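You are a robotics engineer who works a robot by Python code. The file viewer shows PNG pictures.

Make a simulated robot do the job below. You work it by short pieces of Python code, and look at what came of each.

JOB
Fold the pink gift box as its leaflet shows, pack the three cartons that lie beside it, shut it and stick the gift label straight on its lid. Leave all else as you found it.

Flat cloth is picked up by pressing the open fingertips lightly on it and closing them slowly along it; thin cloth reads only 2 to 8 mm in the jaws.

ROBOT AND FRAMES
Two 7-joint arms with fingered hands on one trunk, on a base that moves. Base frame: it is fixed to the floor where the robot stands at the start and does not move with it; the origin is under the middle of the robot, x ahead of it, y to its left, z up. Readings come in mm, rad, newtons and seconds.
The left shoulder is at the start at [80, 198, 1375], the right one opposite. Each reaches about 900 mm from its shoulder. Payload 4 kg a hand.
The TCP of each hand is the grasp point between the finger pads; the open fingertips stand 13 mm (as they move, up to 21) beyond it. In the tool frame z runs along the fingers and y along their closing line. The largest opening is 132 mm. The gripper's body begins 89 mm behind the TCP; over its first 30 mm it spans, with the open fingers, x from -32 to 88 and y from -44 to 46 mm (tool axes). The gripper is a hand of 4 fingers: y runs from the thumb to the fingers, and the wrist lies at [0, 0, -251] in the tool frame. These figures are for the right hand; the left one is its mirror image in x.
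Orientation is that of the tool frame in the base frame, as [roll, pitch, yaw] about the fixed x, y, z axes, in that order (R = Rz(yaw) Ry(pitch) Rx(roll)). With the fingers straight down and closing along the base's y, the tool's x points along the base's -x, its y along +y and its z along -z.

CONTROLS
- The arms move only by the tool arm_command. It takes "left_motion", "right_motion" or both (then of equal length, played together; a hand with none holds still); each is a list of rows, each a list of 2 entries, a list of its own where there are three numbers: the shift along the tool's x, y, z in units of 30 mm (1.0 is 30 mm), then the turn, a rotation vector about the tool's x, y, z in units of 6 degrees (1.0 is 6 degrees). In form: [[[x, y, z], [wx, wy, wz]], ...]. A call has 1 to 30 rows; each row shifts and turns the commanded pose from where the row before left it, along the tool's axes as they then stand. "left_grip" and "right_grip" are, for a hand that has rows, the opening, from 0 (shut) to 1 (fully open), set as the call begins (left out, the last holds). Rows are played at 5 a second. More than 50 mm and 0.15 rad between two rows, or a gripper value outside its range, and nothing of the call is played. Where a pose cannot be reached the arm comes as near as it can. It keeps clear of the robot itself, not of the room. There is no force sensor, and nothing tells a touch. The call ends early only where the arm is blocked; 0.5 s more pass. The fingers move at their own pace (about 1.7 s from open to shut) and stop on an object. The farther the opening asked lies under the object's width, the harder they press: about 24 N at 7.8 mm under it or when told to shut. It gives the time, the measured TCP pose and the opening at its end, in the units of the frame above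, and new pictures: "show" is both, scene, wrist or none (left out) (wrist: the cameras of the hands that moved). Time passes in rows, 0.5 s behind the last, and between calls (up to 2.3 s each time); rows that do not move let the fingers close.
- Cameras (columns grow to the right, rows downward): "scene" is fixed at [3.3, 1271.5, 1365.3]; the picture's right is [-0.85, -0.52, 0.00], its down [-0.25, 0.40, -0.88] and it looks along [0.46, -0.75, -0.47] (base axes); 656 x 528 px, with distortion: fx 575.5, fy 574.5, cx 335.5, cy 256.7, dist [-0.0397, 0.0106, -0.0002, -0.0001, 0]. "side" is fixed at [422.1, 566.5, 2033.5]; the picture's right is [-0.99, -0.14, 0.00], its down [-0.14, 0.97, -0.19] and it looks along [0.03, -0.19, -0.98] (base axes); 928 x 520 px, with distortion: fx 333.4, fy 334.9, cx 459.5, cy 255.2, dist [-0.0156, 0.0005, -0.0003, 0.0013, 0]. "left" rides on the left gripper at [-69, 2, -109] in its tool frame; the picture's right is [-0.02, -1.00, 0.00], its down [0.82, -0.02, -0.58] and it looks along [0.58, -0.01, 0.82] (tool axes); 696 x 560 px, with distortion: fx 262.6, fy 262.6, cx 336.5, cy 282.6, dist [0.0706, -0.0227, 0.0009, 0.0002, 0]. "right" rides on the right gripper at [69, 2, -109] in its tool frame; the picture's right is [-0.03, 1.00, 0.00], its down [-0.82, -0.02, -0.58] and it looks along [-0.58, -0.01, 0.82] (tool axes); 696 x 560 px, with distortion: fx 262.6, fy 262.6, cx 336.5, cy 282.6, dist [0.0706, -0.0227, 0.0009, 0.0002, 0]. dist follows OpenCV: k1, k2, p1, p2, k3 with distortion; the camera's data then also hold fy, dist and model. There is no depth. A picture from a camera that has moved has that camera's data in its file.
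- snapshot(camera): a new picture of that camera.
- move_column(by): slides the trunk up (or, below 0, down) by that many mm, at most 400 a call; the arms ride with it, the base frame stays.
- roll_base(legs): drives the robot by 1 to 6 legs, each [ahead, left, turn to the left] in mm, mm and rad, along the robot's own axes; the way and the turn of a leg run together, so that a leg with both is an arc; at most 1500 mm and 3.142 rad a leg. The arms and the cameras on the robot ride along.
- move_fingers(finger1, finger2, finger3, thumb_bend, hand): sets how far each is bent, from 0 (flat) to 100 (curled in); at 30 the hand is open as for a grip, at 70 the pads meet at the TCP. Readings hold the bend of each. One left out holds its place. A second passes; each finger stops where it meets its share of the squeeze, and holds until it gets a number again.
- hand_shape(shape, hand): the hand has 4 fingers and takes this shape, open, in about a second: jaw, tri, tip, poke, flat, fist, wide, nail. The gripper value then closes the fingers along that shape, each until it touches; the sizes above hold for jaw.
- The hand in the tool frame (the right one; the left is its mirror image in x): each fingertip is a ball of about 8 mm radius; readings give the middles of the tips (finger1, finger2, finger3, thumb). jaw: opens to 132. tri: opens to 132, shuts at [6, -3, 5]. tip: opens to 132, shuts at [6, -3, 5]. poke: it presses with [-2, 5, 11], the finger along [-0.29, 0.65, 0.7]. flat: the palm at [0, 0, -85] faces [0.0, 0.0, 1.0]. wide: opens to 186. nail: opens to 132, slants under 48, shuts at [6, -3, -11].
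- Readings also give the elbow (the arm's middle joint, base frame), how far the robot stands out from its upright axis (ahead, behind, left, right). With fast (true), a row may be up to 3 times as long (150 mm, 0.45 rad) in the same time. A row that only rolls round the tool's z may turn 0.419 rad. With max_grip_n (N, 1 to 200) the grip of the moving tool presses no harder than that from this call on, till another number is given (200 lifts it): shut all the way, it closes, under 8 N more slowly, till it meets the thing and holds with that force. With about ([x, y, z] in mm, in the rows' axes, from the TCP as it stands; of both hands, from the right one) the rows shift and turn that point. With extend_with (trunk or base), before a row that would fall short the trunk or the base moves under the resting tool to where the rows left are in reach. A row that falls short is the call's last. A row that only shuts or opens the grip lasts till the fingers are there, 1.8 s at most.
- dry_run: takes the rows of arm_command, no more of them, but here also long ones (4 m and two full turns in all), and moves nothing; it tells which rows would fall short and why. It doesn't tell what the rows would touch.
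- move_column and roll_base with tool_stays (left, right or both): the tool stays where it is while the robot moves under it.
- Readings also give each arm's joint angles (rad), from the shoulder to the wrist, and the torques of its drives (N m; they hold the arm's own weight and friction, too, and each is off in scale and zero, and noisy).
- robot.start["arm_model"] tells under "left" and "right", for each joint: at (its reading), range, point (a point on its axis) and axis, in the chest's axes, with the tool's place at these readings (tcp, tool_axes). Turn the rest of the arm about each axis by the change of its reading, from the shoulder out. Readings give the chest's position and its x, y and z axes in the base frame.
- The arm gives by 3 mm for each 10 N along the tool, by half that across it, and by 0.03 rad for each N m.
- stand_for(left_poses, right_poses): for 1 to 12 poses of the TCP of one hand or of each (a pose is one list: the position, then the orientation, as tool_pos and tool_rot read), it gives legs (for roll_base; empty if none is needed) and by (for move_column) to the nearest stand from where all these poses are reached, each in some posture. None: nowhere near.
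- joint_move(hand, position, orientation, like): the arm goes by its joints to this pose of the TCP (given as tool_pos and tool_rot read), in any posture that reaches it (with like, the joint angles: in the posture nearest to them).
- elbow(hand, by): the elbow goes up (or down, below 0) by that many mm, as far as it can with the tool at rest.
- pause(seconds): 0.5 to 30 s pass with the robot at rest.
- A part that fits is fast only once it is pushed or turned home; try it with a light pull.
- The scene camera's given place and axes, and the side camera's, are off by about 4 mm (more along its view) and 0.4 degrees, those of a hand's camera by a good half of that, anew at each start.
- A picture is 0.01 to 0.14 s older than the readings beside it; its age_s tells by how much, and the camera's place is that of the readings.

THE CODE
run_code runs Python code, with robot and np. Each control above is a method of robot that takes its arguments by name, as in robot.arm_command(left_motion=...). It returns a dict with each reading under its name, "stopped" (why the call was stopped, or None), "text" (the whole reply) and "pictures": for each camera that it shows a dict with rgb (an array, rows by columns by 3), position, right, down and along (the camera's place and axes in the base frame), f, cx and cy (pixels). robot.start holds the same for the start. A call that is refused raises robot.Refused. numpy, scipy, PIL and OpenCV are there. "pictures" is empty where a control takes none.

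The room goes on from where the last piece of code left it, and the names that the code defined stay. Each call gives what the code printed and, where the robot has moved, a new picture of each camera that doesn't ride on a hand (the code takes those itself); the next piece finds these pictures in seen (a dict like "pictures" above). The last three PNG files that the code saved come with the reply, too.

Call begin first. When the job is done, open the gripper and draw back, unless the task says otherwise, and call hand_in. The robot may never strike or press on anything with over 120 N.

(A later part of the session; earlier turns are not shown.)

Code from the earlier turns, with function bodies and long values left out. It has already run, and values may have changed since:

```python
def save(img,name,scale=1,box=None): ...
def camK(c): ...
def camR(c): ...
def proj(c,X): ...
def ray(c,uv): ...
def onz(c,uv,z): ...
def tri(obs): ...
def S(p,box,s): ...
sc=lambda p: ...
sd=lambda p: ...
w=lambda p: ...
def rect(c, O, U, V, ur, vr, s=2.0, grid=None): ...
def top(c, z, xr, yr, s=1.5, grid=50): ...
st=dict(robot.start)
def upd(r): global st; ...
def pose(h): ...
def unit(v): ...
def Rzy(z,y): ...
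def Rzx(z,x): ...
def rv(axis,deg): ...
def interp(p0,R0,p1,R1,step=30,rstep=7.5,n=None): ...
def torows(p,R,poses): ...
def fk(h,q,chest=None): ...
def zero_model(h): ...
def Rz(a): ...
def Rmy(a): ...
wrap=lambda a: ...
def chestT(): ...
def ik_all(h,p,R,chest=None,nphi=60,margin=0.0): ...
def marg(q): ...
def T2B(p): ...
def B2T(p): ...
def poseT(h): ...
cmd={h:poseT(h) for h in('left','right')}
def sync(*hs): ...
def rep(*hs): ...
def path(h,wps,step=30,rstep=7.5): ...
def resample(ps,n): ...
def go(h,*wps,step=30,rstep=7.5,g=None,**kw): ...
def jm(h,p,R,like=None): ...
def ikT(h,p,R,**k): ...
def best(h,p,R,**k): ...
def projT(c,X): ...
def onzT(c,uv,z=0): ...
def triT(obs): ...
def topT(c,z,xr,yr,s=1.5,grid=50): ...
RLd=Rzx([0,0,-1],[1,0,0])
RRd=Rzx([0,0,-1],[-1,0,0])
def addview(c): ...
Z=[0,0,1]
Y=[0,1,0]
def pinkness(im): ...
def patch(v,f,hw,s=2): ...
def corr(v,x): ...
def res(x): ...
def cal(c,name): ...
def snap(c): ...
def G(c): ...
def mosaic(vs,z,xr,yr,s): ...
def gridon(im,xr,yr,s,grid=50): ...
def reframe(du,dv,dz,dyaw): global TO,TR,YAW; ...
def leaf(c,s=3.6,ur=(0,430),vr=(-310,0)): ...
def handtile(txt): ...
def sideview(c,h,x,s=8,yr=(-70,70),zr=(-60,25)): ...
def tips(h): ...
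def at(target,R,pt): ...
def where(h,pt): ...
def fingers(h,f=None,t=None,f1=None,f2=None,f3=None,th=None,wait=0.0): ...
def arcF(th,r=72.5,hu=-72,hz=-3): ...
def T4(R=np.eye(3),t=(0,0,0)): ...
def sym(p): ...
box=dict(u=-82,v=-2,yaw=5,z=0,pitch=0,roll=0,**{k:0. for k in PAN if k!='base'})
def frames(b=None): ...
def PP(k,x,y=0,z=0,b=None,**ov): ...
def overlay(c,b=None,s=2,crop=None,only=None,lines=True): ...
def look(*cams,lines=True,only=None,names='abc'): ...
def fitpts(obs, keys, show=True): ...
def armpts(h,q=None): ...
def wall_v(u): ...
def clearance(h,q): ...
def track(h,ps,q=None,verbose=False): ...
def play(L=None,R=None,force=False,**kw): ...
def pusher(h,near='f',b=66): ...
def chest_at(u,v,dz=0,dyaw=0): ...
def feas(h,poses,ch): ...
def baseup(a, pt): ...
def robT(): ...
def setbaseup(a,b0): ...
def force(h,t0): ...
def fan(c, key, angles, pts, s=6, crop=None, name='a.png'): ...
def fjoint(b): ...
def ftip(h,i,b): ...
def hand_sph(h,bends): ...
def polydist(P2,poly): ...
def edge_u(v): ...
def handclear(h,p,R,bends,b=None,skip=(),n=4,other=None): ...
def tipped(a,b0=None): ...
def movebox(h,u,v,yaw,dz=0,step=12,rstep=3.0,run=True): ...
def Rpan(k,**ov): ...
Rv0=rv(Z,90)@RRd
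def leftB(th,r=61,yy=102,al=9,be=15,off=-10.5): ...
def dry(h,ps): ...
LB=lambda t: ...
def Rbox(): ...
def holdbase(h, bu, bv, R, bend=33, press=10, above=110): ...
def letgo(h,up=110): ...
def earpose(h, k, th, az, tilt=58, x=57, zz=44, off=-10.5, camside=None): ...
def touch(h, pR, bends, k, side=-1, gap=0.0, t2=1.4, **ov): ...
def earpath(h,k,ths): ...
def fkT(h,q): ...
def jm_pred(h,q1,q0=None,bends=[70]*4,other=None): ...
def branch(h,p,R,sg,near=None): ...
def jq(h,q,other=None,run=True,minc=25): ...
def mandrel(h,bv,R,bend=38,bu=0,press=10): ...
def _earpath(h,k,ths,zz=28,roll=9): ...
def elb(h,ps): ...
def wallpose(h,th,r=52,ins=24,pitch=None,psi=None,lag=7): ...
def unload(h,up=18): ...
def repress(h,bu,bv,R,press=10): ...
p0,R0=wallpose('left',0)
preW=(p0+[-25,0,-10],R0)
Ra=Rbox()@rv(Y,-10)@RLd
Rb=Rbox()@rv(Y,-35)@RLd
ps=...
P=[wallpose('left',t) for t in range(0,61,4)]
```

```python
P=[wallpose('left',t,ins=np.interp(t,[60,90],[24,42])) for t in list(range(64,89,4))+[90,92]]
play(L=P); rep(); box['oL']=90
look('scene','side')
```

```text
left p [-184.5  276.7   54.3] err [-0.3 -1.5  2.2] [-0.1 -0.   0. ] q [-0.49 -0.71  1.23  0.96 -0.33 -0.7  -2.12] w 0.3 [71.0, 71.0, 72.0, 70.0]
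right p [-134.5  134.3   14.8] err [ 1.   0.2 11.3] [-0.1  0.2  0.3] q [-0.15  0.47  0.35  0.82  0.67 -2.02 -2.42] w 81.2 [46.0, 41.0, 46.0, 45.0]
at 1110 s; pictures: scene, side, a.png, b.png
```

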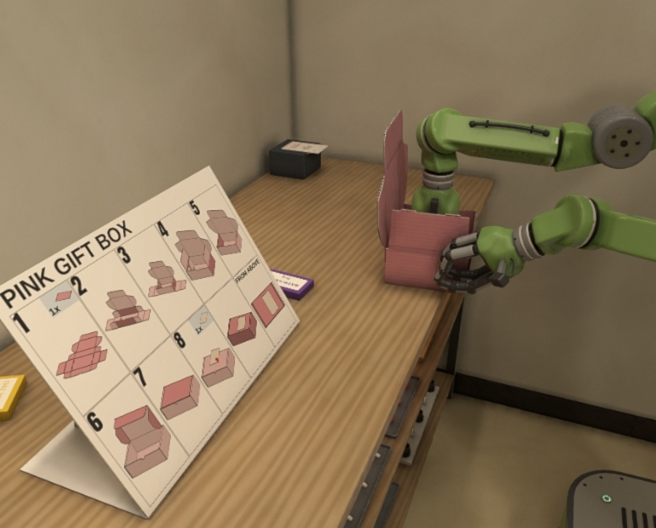

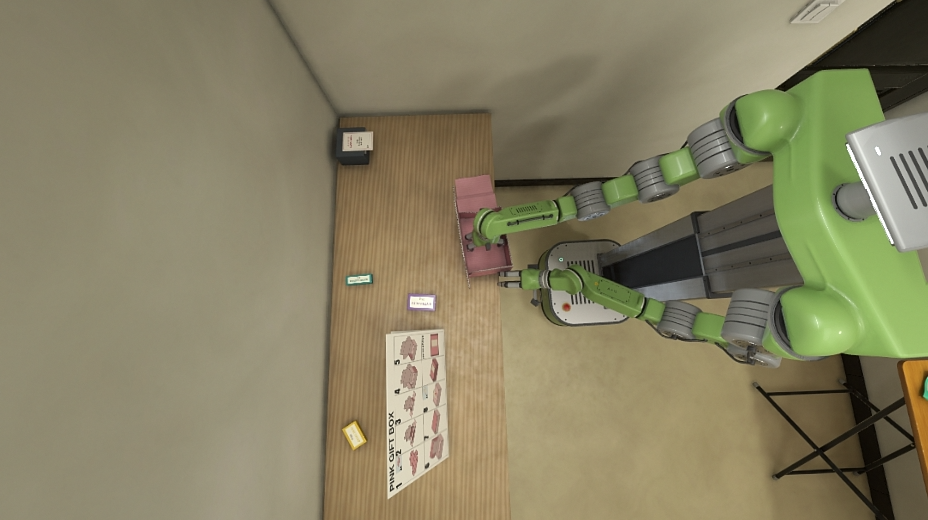

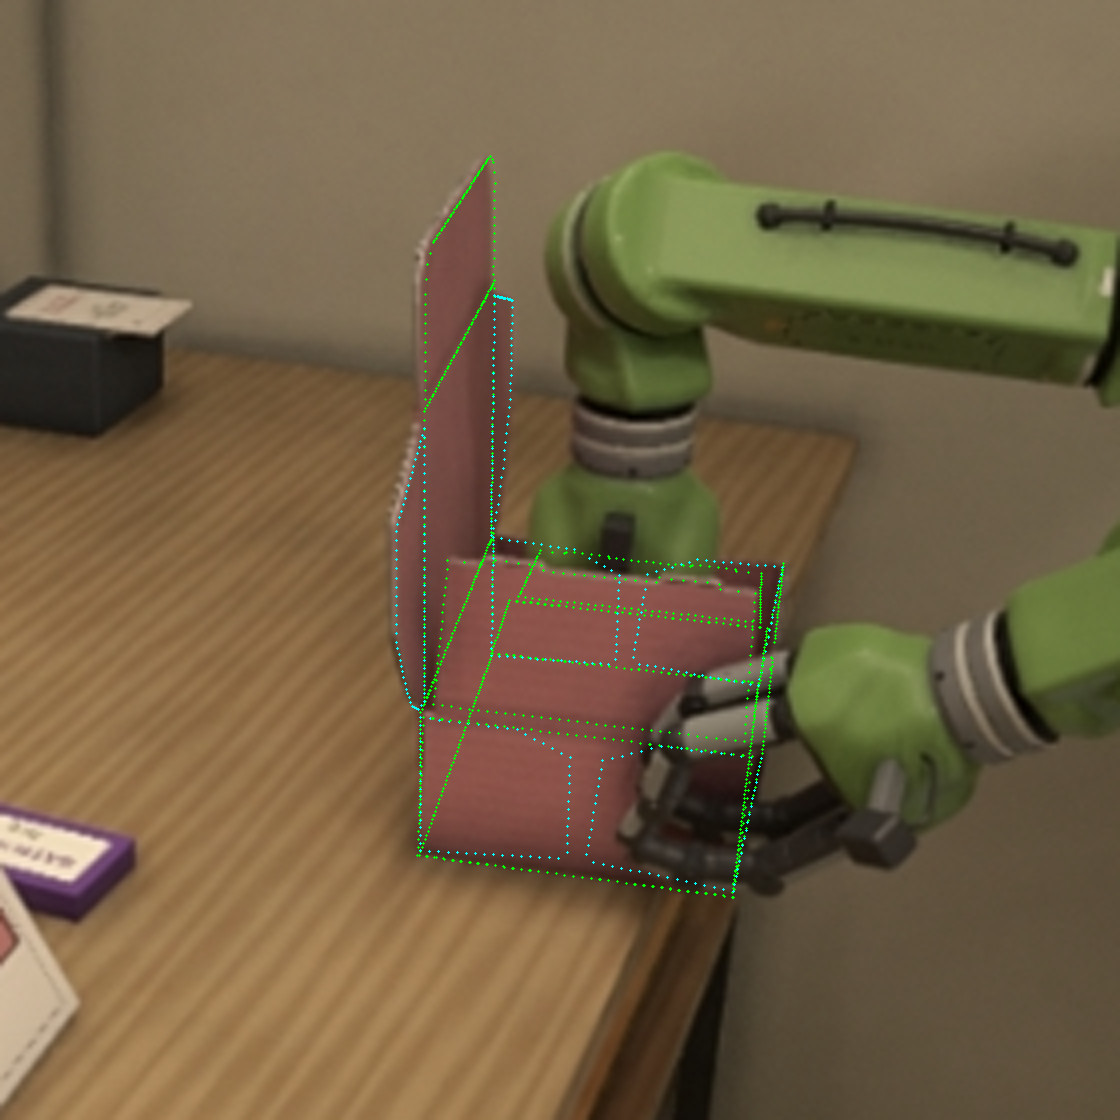

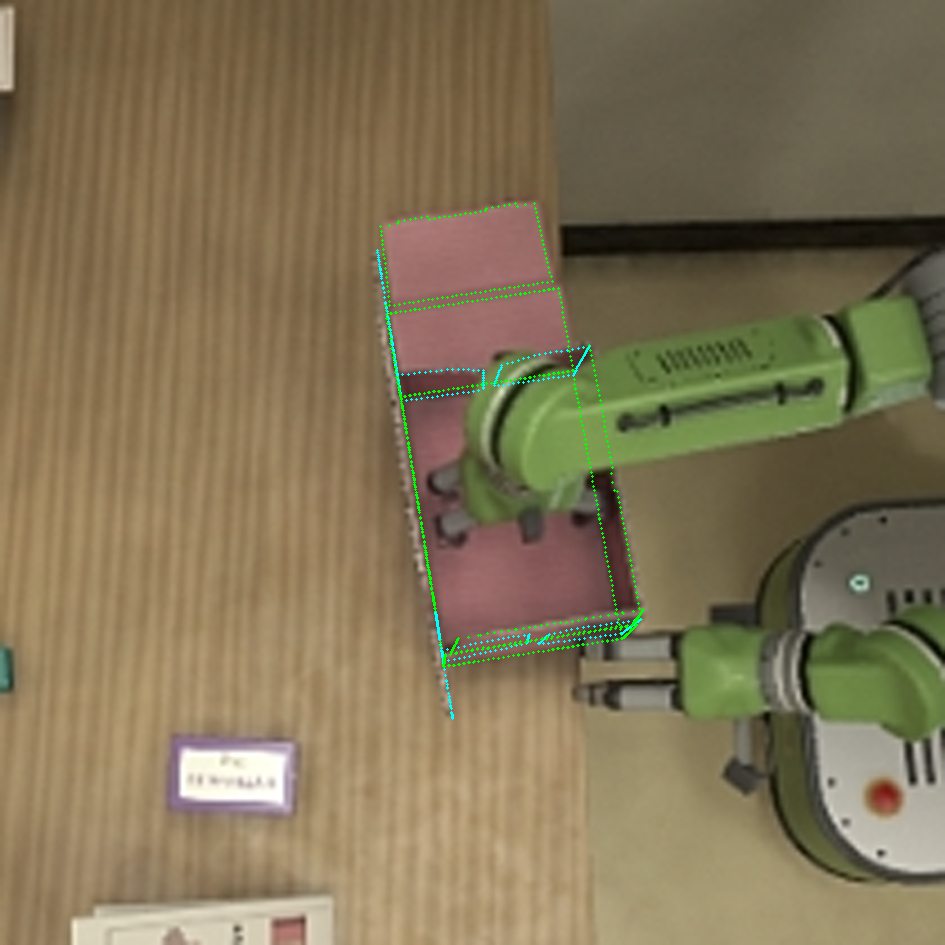

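```python
upd(robot.pause(seconds=25))
P=[wallpose('left',t,ins=42) for t in (86,80,74,68,62)]
play(L=P); rep('left')
p,R=cmd['left']; go('left',(p+Rbox()@np.array([-10,45,10]),R),step=15)
letgo('right',110); box['oL']=72
look('scene','side','right')
```

```text
left p [-193.3  304.8   32.5] err [-1.6 -1.2  1.4] [-0.1 -0.1 -0.1] q [-0.48 -0.67  0.97  1.1  -0.67 -0.57 -1.43] w 0.3 [71.0, 71.0, 72.0, 70.0]
at 1141 s; pictures: scene, side, a.png, b.png, c.png
```

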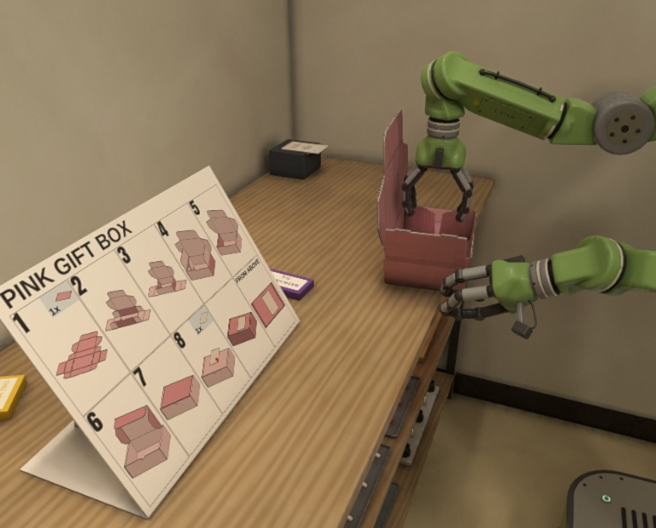

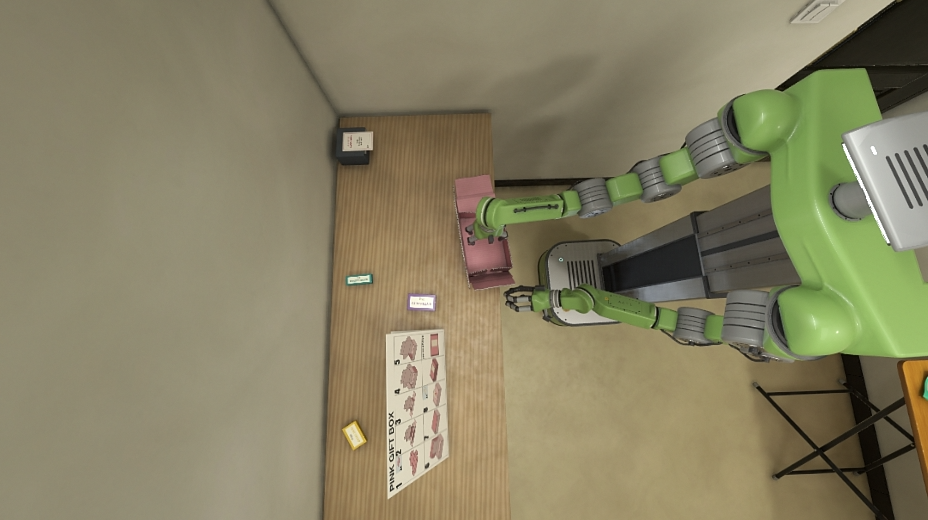

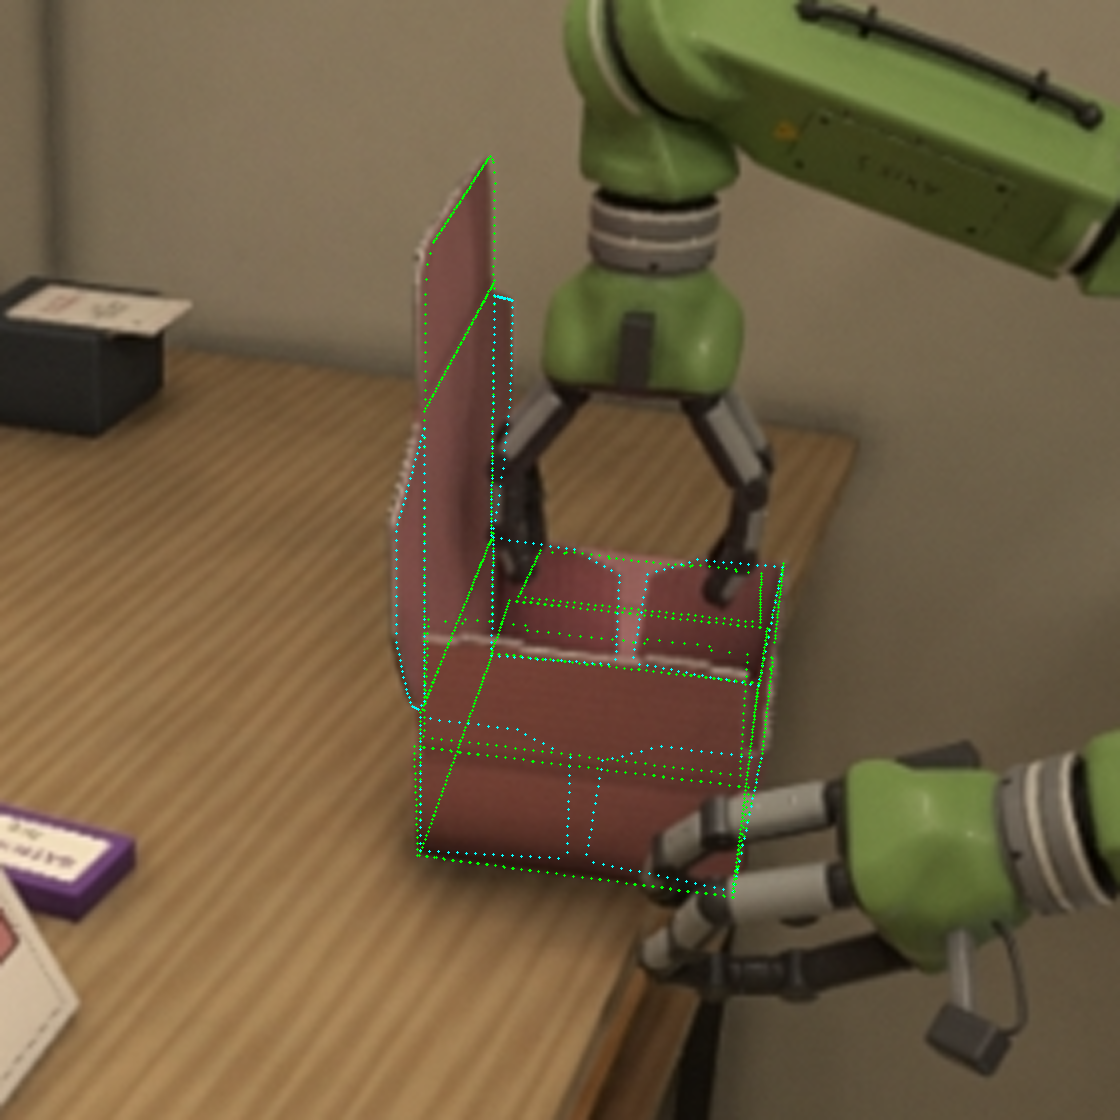

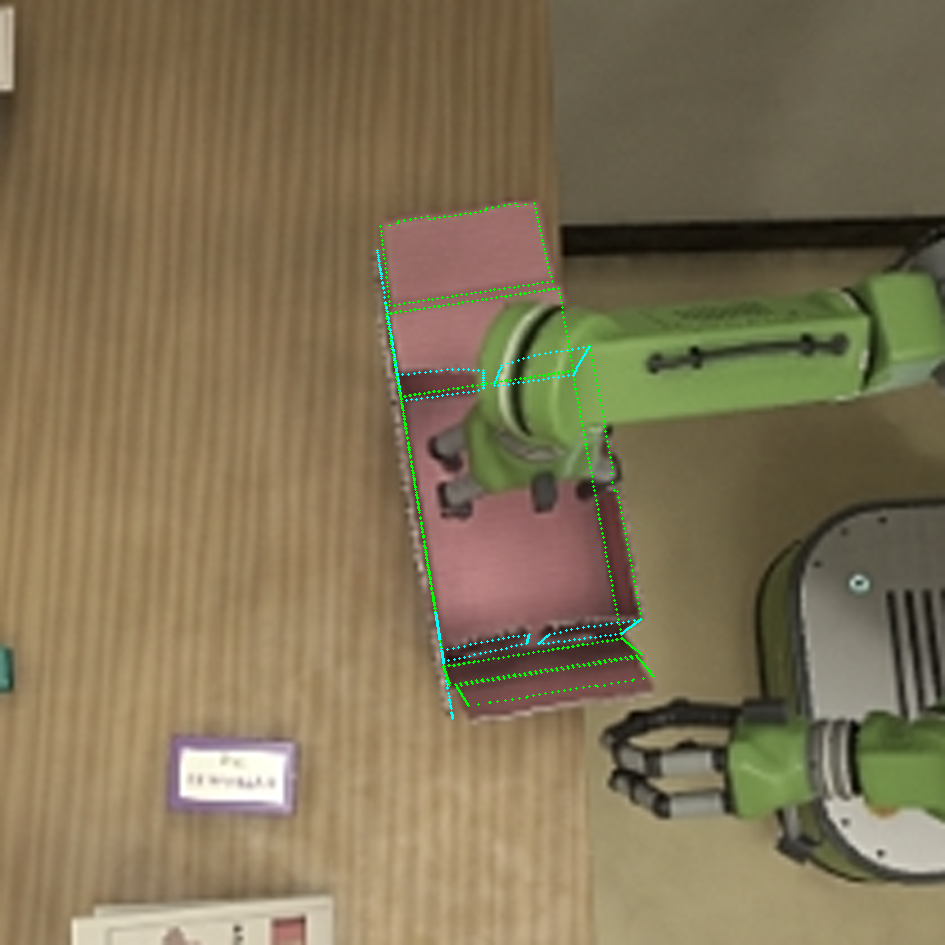

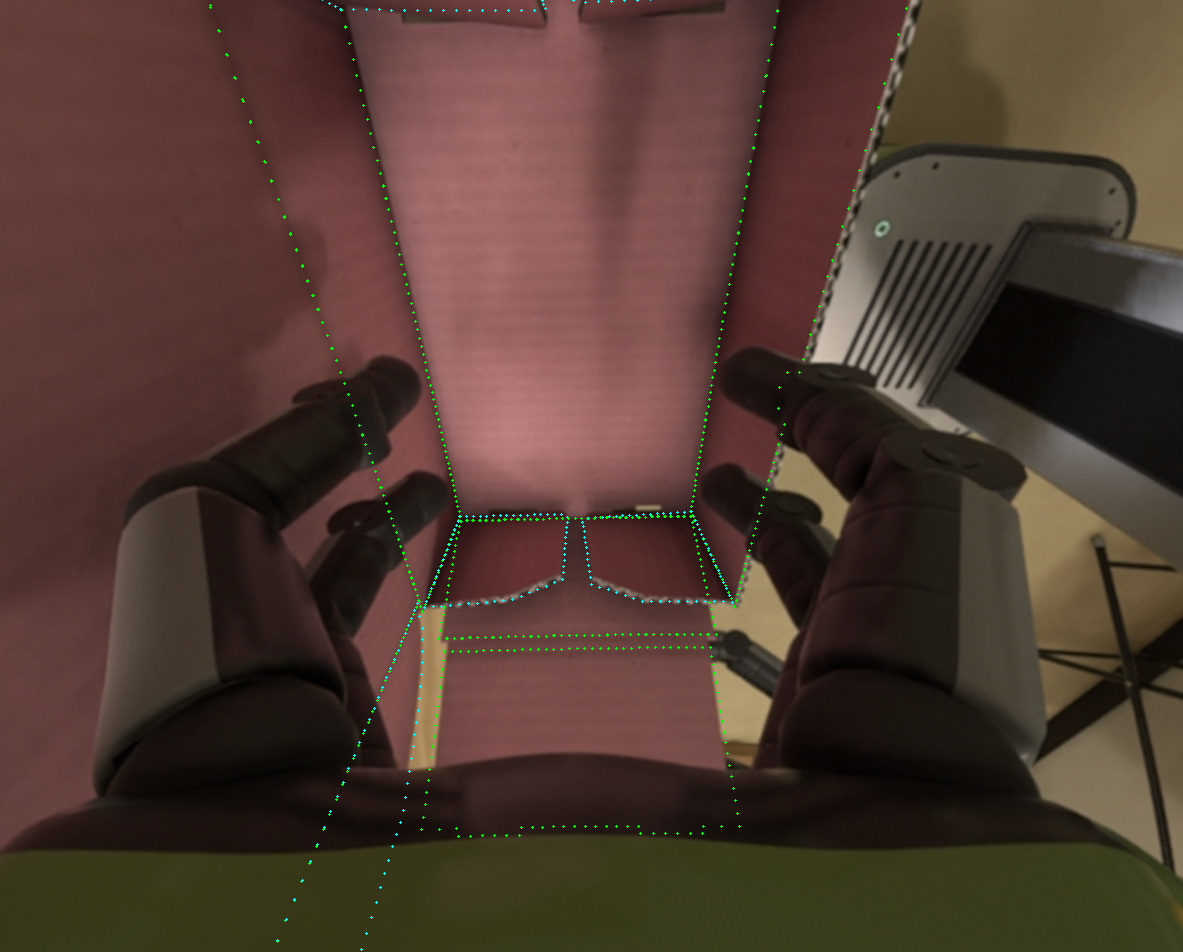

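```python
box['oL']=68
def pinchF(h,y=0,R=None):
    R=(Rbox()@Rv0 if h=='right' else Rbox()@rv(Z,-90)@RLd) if R is None else R
    p=PP('F',54,y); go(h,(p+[0,0,60],R),step=15,g=0.3); upd(robot.pause(seconds=0.6)); go(h,(p,R),step=10)
    play(**{('L' if h=='left' else 'R'):[(p,R)],('lg' if h=='left' else 'rg'):0},max_grip_n=20); rep(h)
def unpinch(h,up=75):
    p,R=cmd[h]; play(**{('L' if h=='left' else 'R'):[(p,R)],('lg' if h=='left' else 'rg'):0.3},max_grip_n=200); go(h,(p+[0,0,up],R),step=15)
pinchF('right',0)
movebox('right',-139,139,-6.0); rep('right')
unpinch('right')
look('scene','side','right')
```

```text
right p [-212.   132.2   53.1] err [ 0.7  1.1 -0.8] [-0.   0.  -0.1] q [-0.17  0.02  0.74  1.09  0.88 -2.35 -2.19] w 0.0 [71.0, 71.0, 70.0, 70.0]
right p [-215.4  148.2   53.2] err [ 1.3  1.1 -0.7] [-0.2 -0.2 -0.3] q [-0.21  0.    0.78  1.06  0.86 -2.33 -1.96] w 0.0 [71.0, 71.0, 71.0, 70.0]
at 1151 s; pictures: scene, side, a.png, b.png, c.png
```

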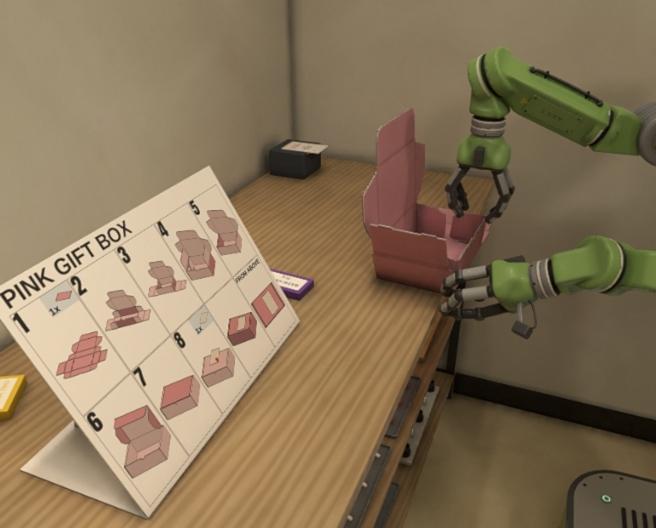

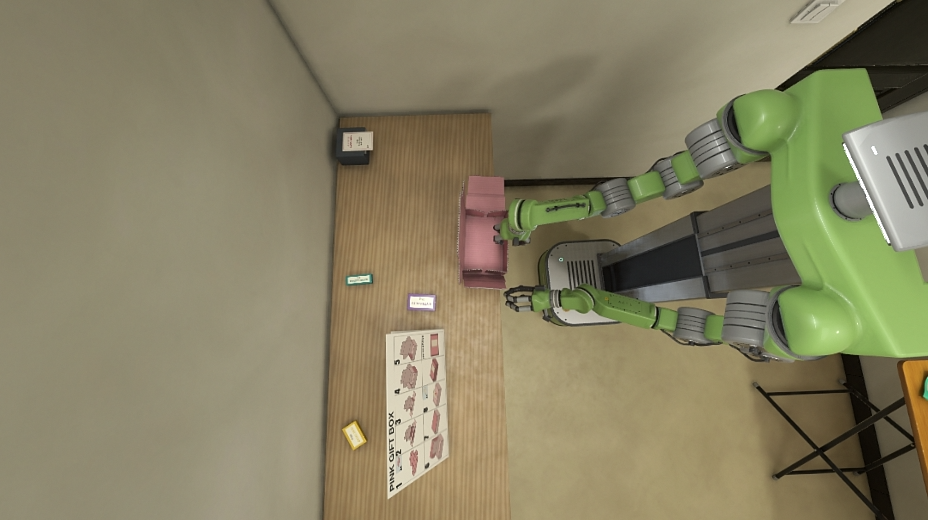

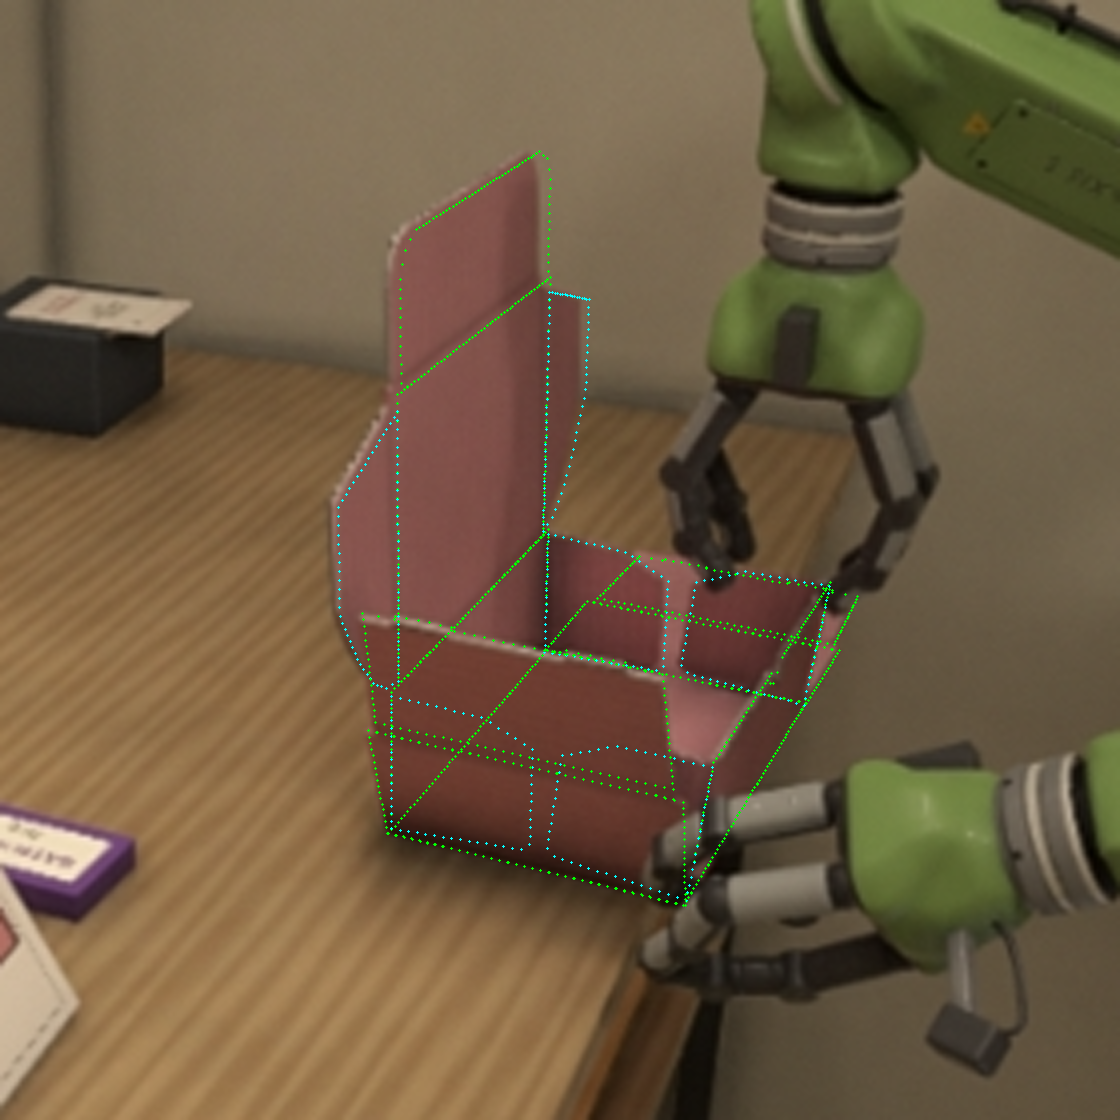

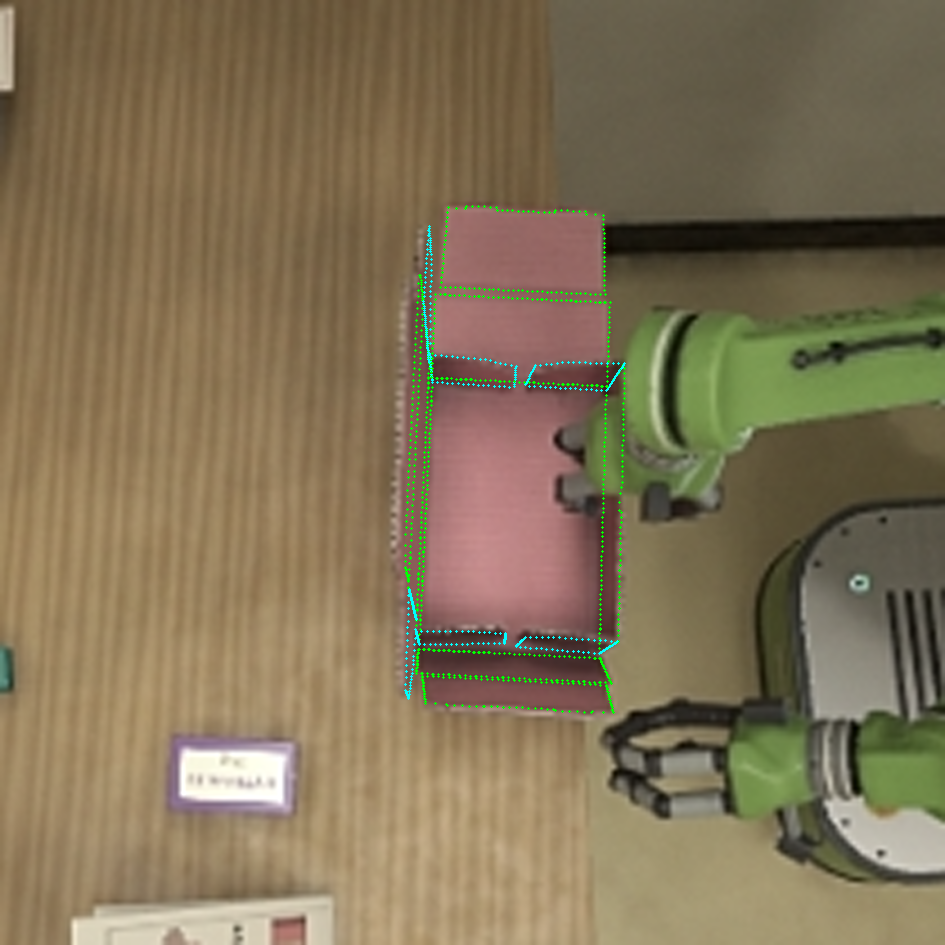

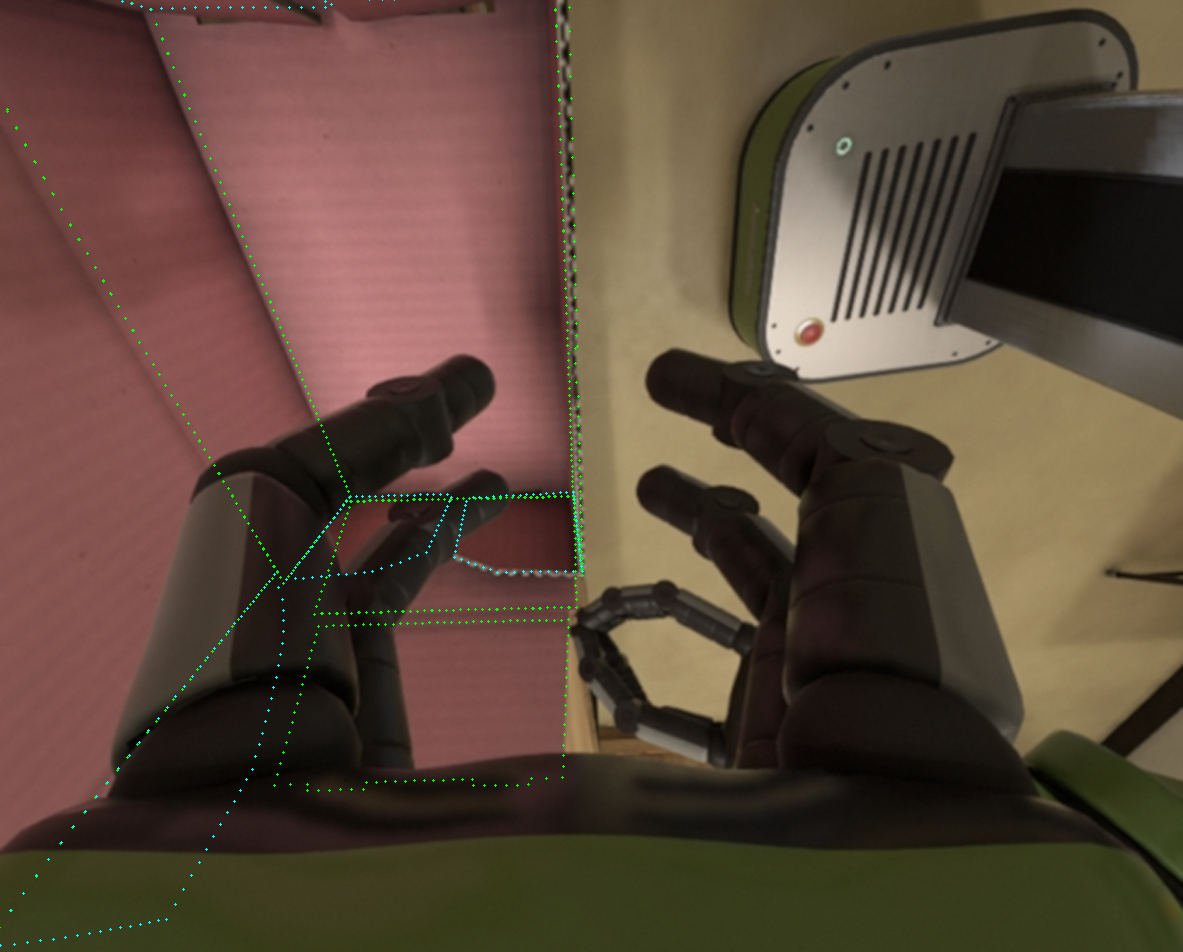

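```python
box['B']=86.5
Rm=Rbox()@rv(Z,-90)@RLd
pl,Rl=cmd['left']
ps=path('left',[(np.array([-250,365,60.]),Rbox()@rv(Y,-35)@rv(Z,-70)@RLd),(np.array([-265,365,115.]),Rm)],20,7)
print(len(ps),[handclear('left',*x,[70]*4,n=1,other=(*poseT('right'),[57]*4))[0] for x in ps]); print(np.array(elb('left',ps)),track('left',ps))
play(L=ps); rep()
Ra=Rbox()@rv(Y,-10)@RRd
ps=path('right',[(np.array([-255,140,130.]),cmd['right'][1]),(np.array([-265,120,125.]),Ra)],20,7.5)
print(len(ps),[handclear('right',*x,[70]*4,n=1,other=(*poseT('left'),[70]*4))[0] for x in ps]); print(np.array(elb('right',ps)),track('right',ps))
play(R=ps,rg=0); rep()
print(wall_v(-738),st['stands out'])
```

```text
11 [(40, 'oL', 'f1l2'), (45, 'oL', 'tip1'), (49, 'iL', 'f2l1'), (53, 'iL', 'f2l1'), (56, 'iL', 'f2l1'), (51, 'iL', 'f2l1'), (46, 'iL', 'f2l1'), (42, 'iL', 'f2l1'), (38, 'iL', 'f2l1'), (36, 'iL', 'f2l1'), (35, 'iL', 'f2l1')]
[-0.96 -1.06 -1.14 -1.12 -1.07 -1.   -0.9  -0.77 -0.7  -0.59 -0.47] ({'side': 721, 'back': 646, 'table': 999, 'leaf': 378}, array([-0.21, -0.47,  1.67,  0.56,  0.78, -2.21, -2.25]))
left p [-264.8  363.7  117.1] err [ 0.2 -1.3  2.1] [-0.2 -0.   0. ] q [-0.21 -0.46  1.64  0.66  0.86 -2.32 -2.18] w 0.3 [71.0, 71.0, 72.0, 70.0]
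right p [-216.6  147.4  128.9] err [0.  0.3 0. ] [-0.1 -0.1 -0.3] q [-0.21 -0.06  1.13  0.93  1.1  -2.65 -1.71] w 40.9 [58.0, 58.0, 58.0, 58.0]
15 [(41, 'F', 'tip3'), (48, 'F', 'tip3'), (48, 'F', 'tip2'), (47, 'F', 'tip2'), (46, 'F', 'tip2'), (46, 'F', 'tip2'), (45, 'F', 'tip2'), (45, 'F', 'tip2'), (44, 'F', 'tip2'), (44, 'F', 'tip2'), (44, 'F', 'tip2'), (44, 'F', 'tip2'), (45, 'F', 'tip2'), (45, 'F', 'tip2'), (45, 'F', 'tip2')]
[-0.17 -0.28 -0.3  -0.33 -0.35 -0.38 -0.4  -0.43 -0.45 -0.47 -0.5  -0.52 -0.53 -0.55 -0.56] ({'side': 354, 'back': 612, 'table': 321, 'leaf': 459}, array([-0.2 , -0.56,  1.42,  1.14,  0.79, -2.31, -0.43]))
left p [-265.1  363.9  117.2] err [-0.1 -1.1  2.2] [-0.2 -0.   0. ] q [-0.21 -0.46  1.59  0.67  0.83 -2.28 -2.21] w 0.3 [71.0, 71.0, 72.0, 70.0]
right p [-263.7  122.1  124.8] err [ 1.3  2.1 -0.2] [-0.   0.  -0.4] q [-0.2  -0.59  1.44  1.09  0.73 -2.21 -0.48] w 0.0 [71.0, 72.0, 71.0, 70.0]
-402.936 [531.0, 275.0, 278.0, 279.0]
at 1157 s; pictures: scene, side
```

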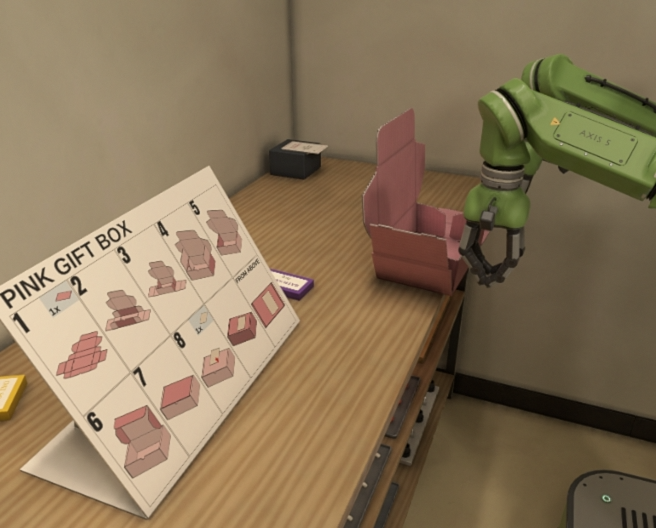

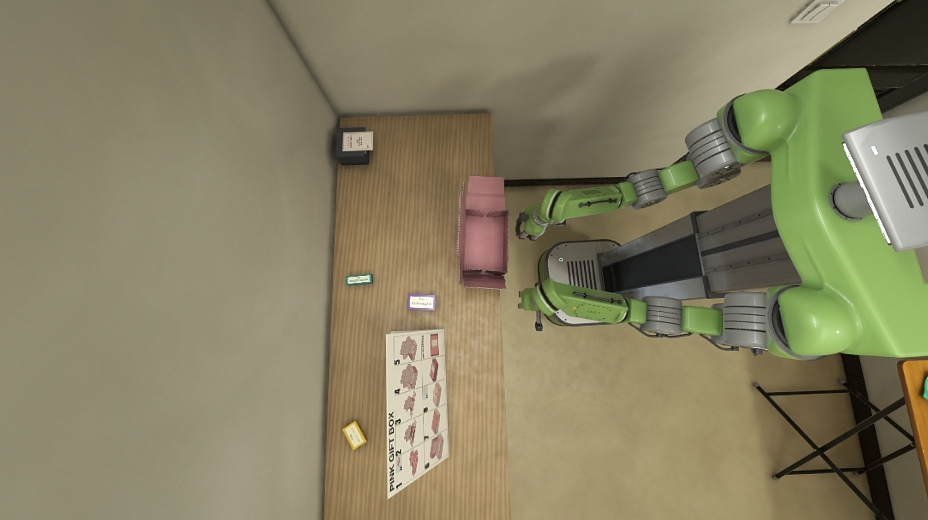

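```python
r=upd(robot.roll_base(legs=[[0,-200,0]])); print(r['stopped']); sync(); print(robT()); rep()
p=PP('base',0,40,0)
ps=path('left',[(p+[-50,0,115],Rm),(p+[0,0,110],Rm)],20,7)
print([handclear('left',*x,[70]*4,n=1,other=(*poseT('right'),[70]*4))[0] for x in ps]); 
play(L=ps); mandrel('left',40,Rm,bend=45)
p0,R0=wallpose('right',0); preW=(p0+[-25,0,-10],R0)
Ra=Rbox()@rv(Y,-10)@RRd; Rb=Rbox()@rv(Y,-35)@RRd
ps=path('right',[(np.array([-280,-35,45.]),Ra),(np.array([-277,-30,-40.]),Rb),(preW[0]+[-15,0,0],R0),preW],22,7)
print(len(ps),[handclear('right',*x,[70]*4,n=1,other=(*poseT('left'),[46]*4))[0] for x in ps]); print(np.array(elb('right',ps)),track('right',ps),dry('right',ps))
for th in (0,30,60,90):
    pR=wallpose('right',th); print(th,pR[0].round(),handclear('right',*pR,[70]*4,b=dict(box,oR=th),other=(*poseT('left'),[41]*4),n=4))
```

```text
None
(array([-737.2,   51.9]), np.float64(0.2), -53.5)
left p [-265.2  168.1  115. ] err [0. 0. 0.] [0. 0. 0.] q [-0.21 -0.45  1.59  0.67  0.83 -2.28 -2.21] w 0.3 [71.0, 71.0, 72.0, 70.0]
right p [-263.3  -75.   124.9] err [0. 0. 0.] [0. 0. 0.] q [-0.2  -0.59  1.44  1.09  0.73 -2.21 -0.49] w 0.0 [71.0, 72.0, 71.0, 70.0]
[(34, 'F', 'tip3'), (27, 'F', 'tip3'), (27, 'F', 'tip3'), (27, 'F', 'tip0'), (33, 'F', 'tip0'), (42, 'F', 'f0l2'), (50, 'lid', 'f2l1'), (33, 'lid', 'f2l1')]
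left p [-132.7  177.8   15.1] err [ 2.1 -0.9 11.6] [-0.1 -0.1  0.1] q [-0.13  0.36  0.75  0.41  0.59 -1.84 -2.53] w 84.0 [44.0, 45.0, 45.0, 45.0]
16 [(84, 'F', 'f1l1'), (70, 'F', 'f1l1'), (58, 'F', 'f1l1'), (47, 'F', 'f1l1'), (38, 'F', 'f1l1'), (28, 'oR', 'tip1'), (18, 'oR', 'tip2'), (21, 'oR', 'tip2'), (31, 'oR', 'f1l1'), (30, 'oR', 'f1l2'), (29, 'oR', 'f1l2'), (27, 'oR', 'f1l2'), (27, 'oR', 'f1l2'), (26, 'oR', 'f1l2'), (26, 'oR', 'f1l2'), (19, 'oR', 'f1l2')]
every row is in reach
[-0.56 -0.52 -0.46 -0.4  -0.45 -0.54 -0.6  -0.61 -0.57 -0.63 -0.66 -0.66 -0.64 -0.59 -0.51 -0.48] ({'side': 105, 'back': 681, 'table': 999, 'leaf': 576}, array([-0.71, -0.48,  0.63,  0.94, -1.39, -0.89,  0.75])) True
0 [-217.  -20.  -39.] [(0, 'oR', 'f1l1'), (7, 'table', 'tip1'), (9, 'iR', 'f2l1'), (9, 'sR', 'f2l1')]
30 [-218.  -33.   -4.] [(-1, 'oR', 'f1l1'), (4, 'iR', 'f2l1'), (6, 'sR', 'f2l1'), (12, 'table', 'tip1')]
60 [-214.  -24.   31.] [(-1, 'oR', 'f1l2'), (2, 'iR', 'f2l1'), (4, 'sR', 'f2l1'), (20, 'F', 'f1l1')]
90 [-207.    0.   51.] [(-1, 'oR', 'f1l2'), (4, 'eFR', 'f1l2'), (4, 'sR', 'f2l2'), (5, 'F', 'f1l2')]
at 1169 s; pictures: scene, side
```

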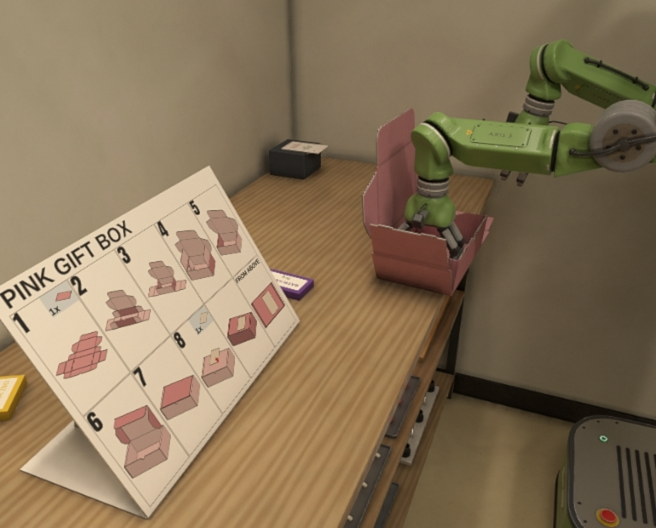

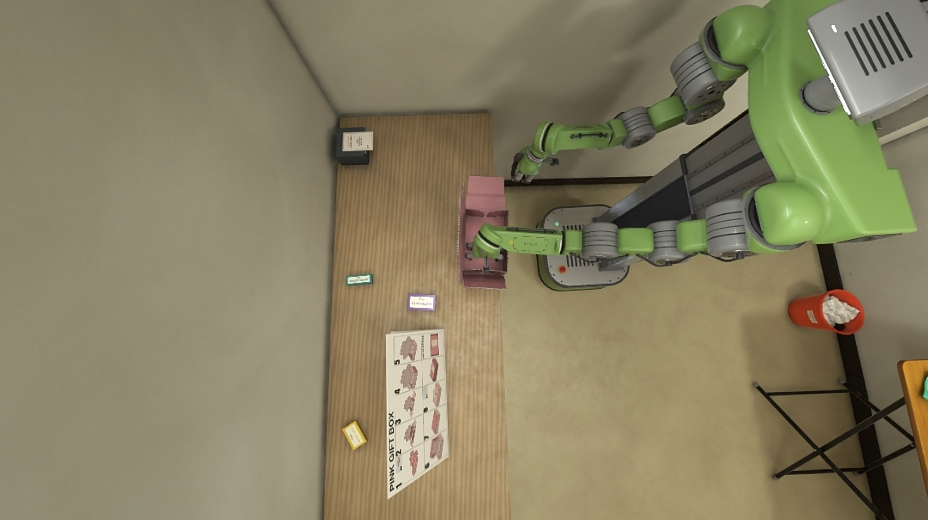

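```python
play(R=ps); rep('right')
P=[wallpose('right',t,ins=np.interp(t,[0,30],[21,24])) for t in range(0,61,4)]
go('right',(P[0][0]+[0,0,-7],P[0][1]),step=8); play(R=P); rep(); box['oR']=60
look('scene','side','left')
```

```text
right p [-242.5  -22.7  -47.5] err [-0.2 -2.8  1.4] [ 0.2 -0.1  0. ] q [-0.7  -0.38  0.36  1.16 -1.34 -0.88  0.67] w 0.0 [71.0, 72.0, 71.0, 70.0]
left p [-131.1  178.2   13.7] err [ 3.7 -0.6 10.2] [-0.4 -1.4 -0. ] q [-0.13  0.34  0.76  0.44  0.58 -1.83 -2.54] w 87.8 [42.0, 44.0, 46.0, 45.0]
right p [-214.4  -27.9   29.4] err [-0.1 -3.6 -1.4] [ 0.2 -0.1 -0.4] q [-0.44 -0.88  1.19  1.   -0.83 -0.48 -1.27] w 0.0 [71.0, 72.0, 72.0, 70.0]
at 1178 s; pictures: scene, side, a.png, b.png, c.png
```

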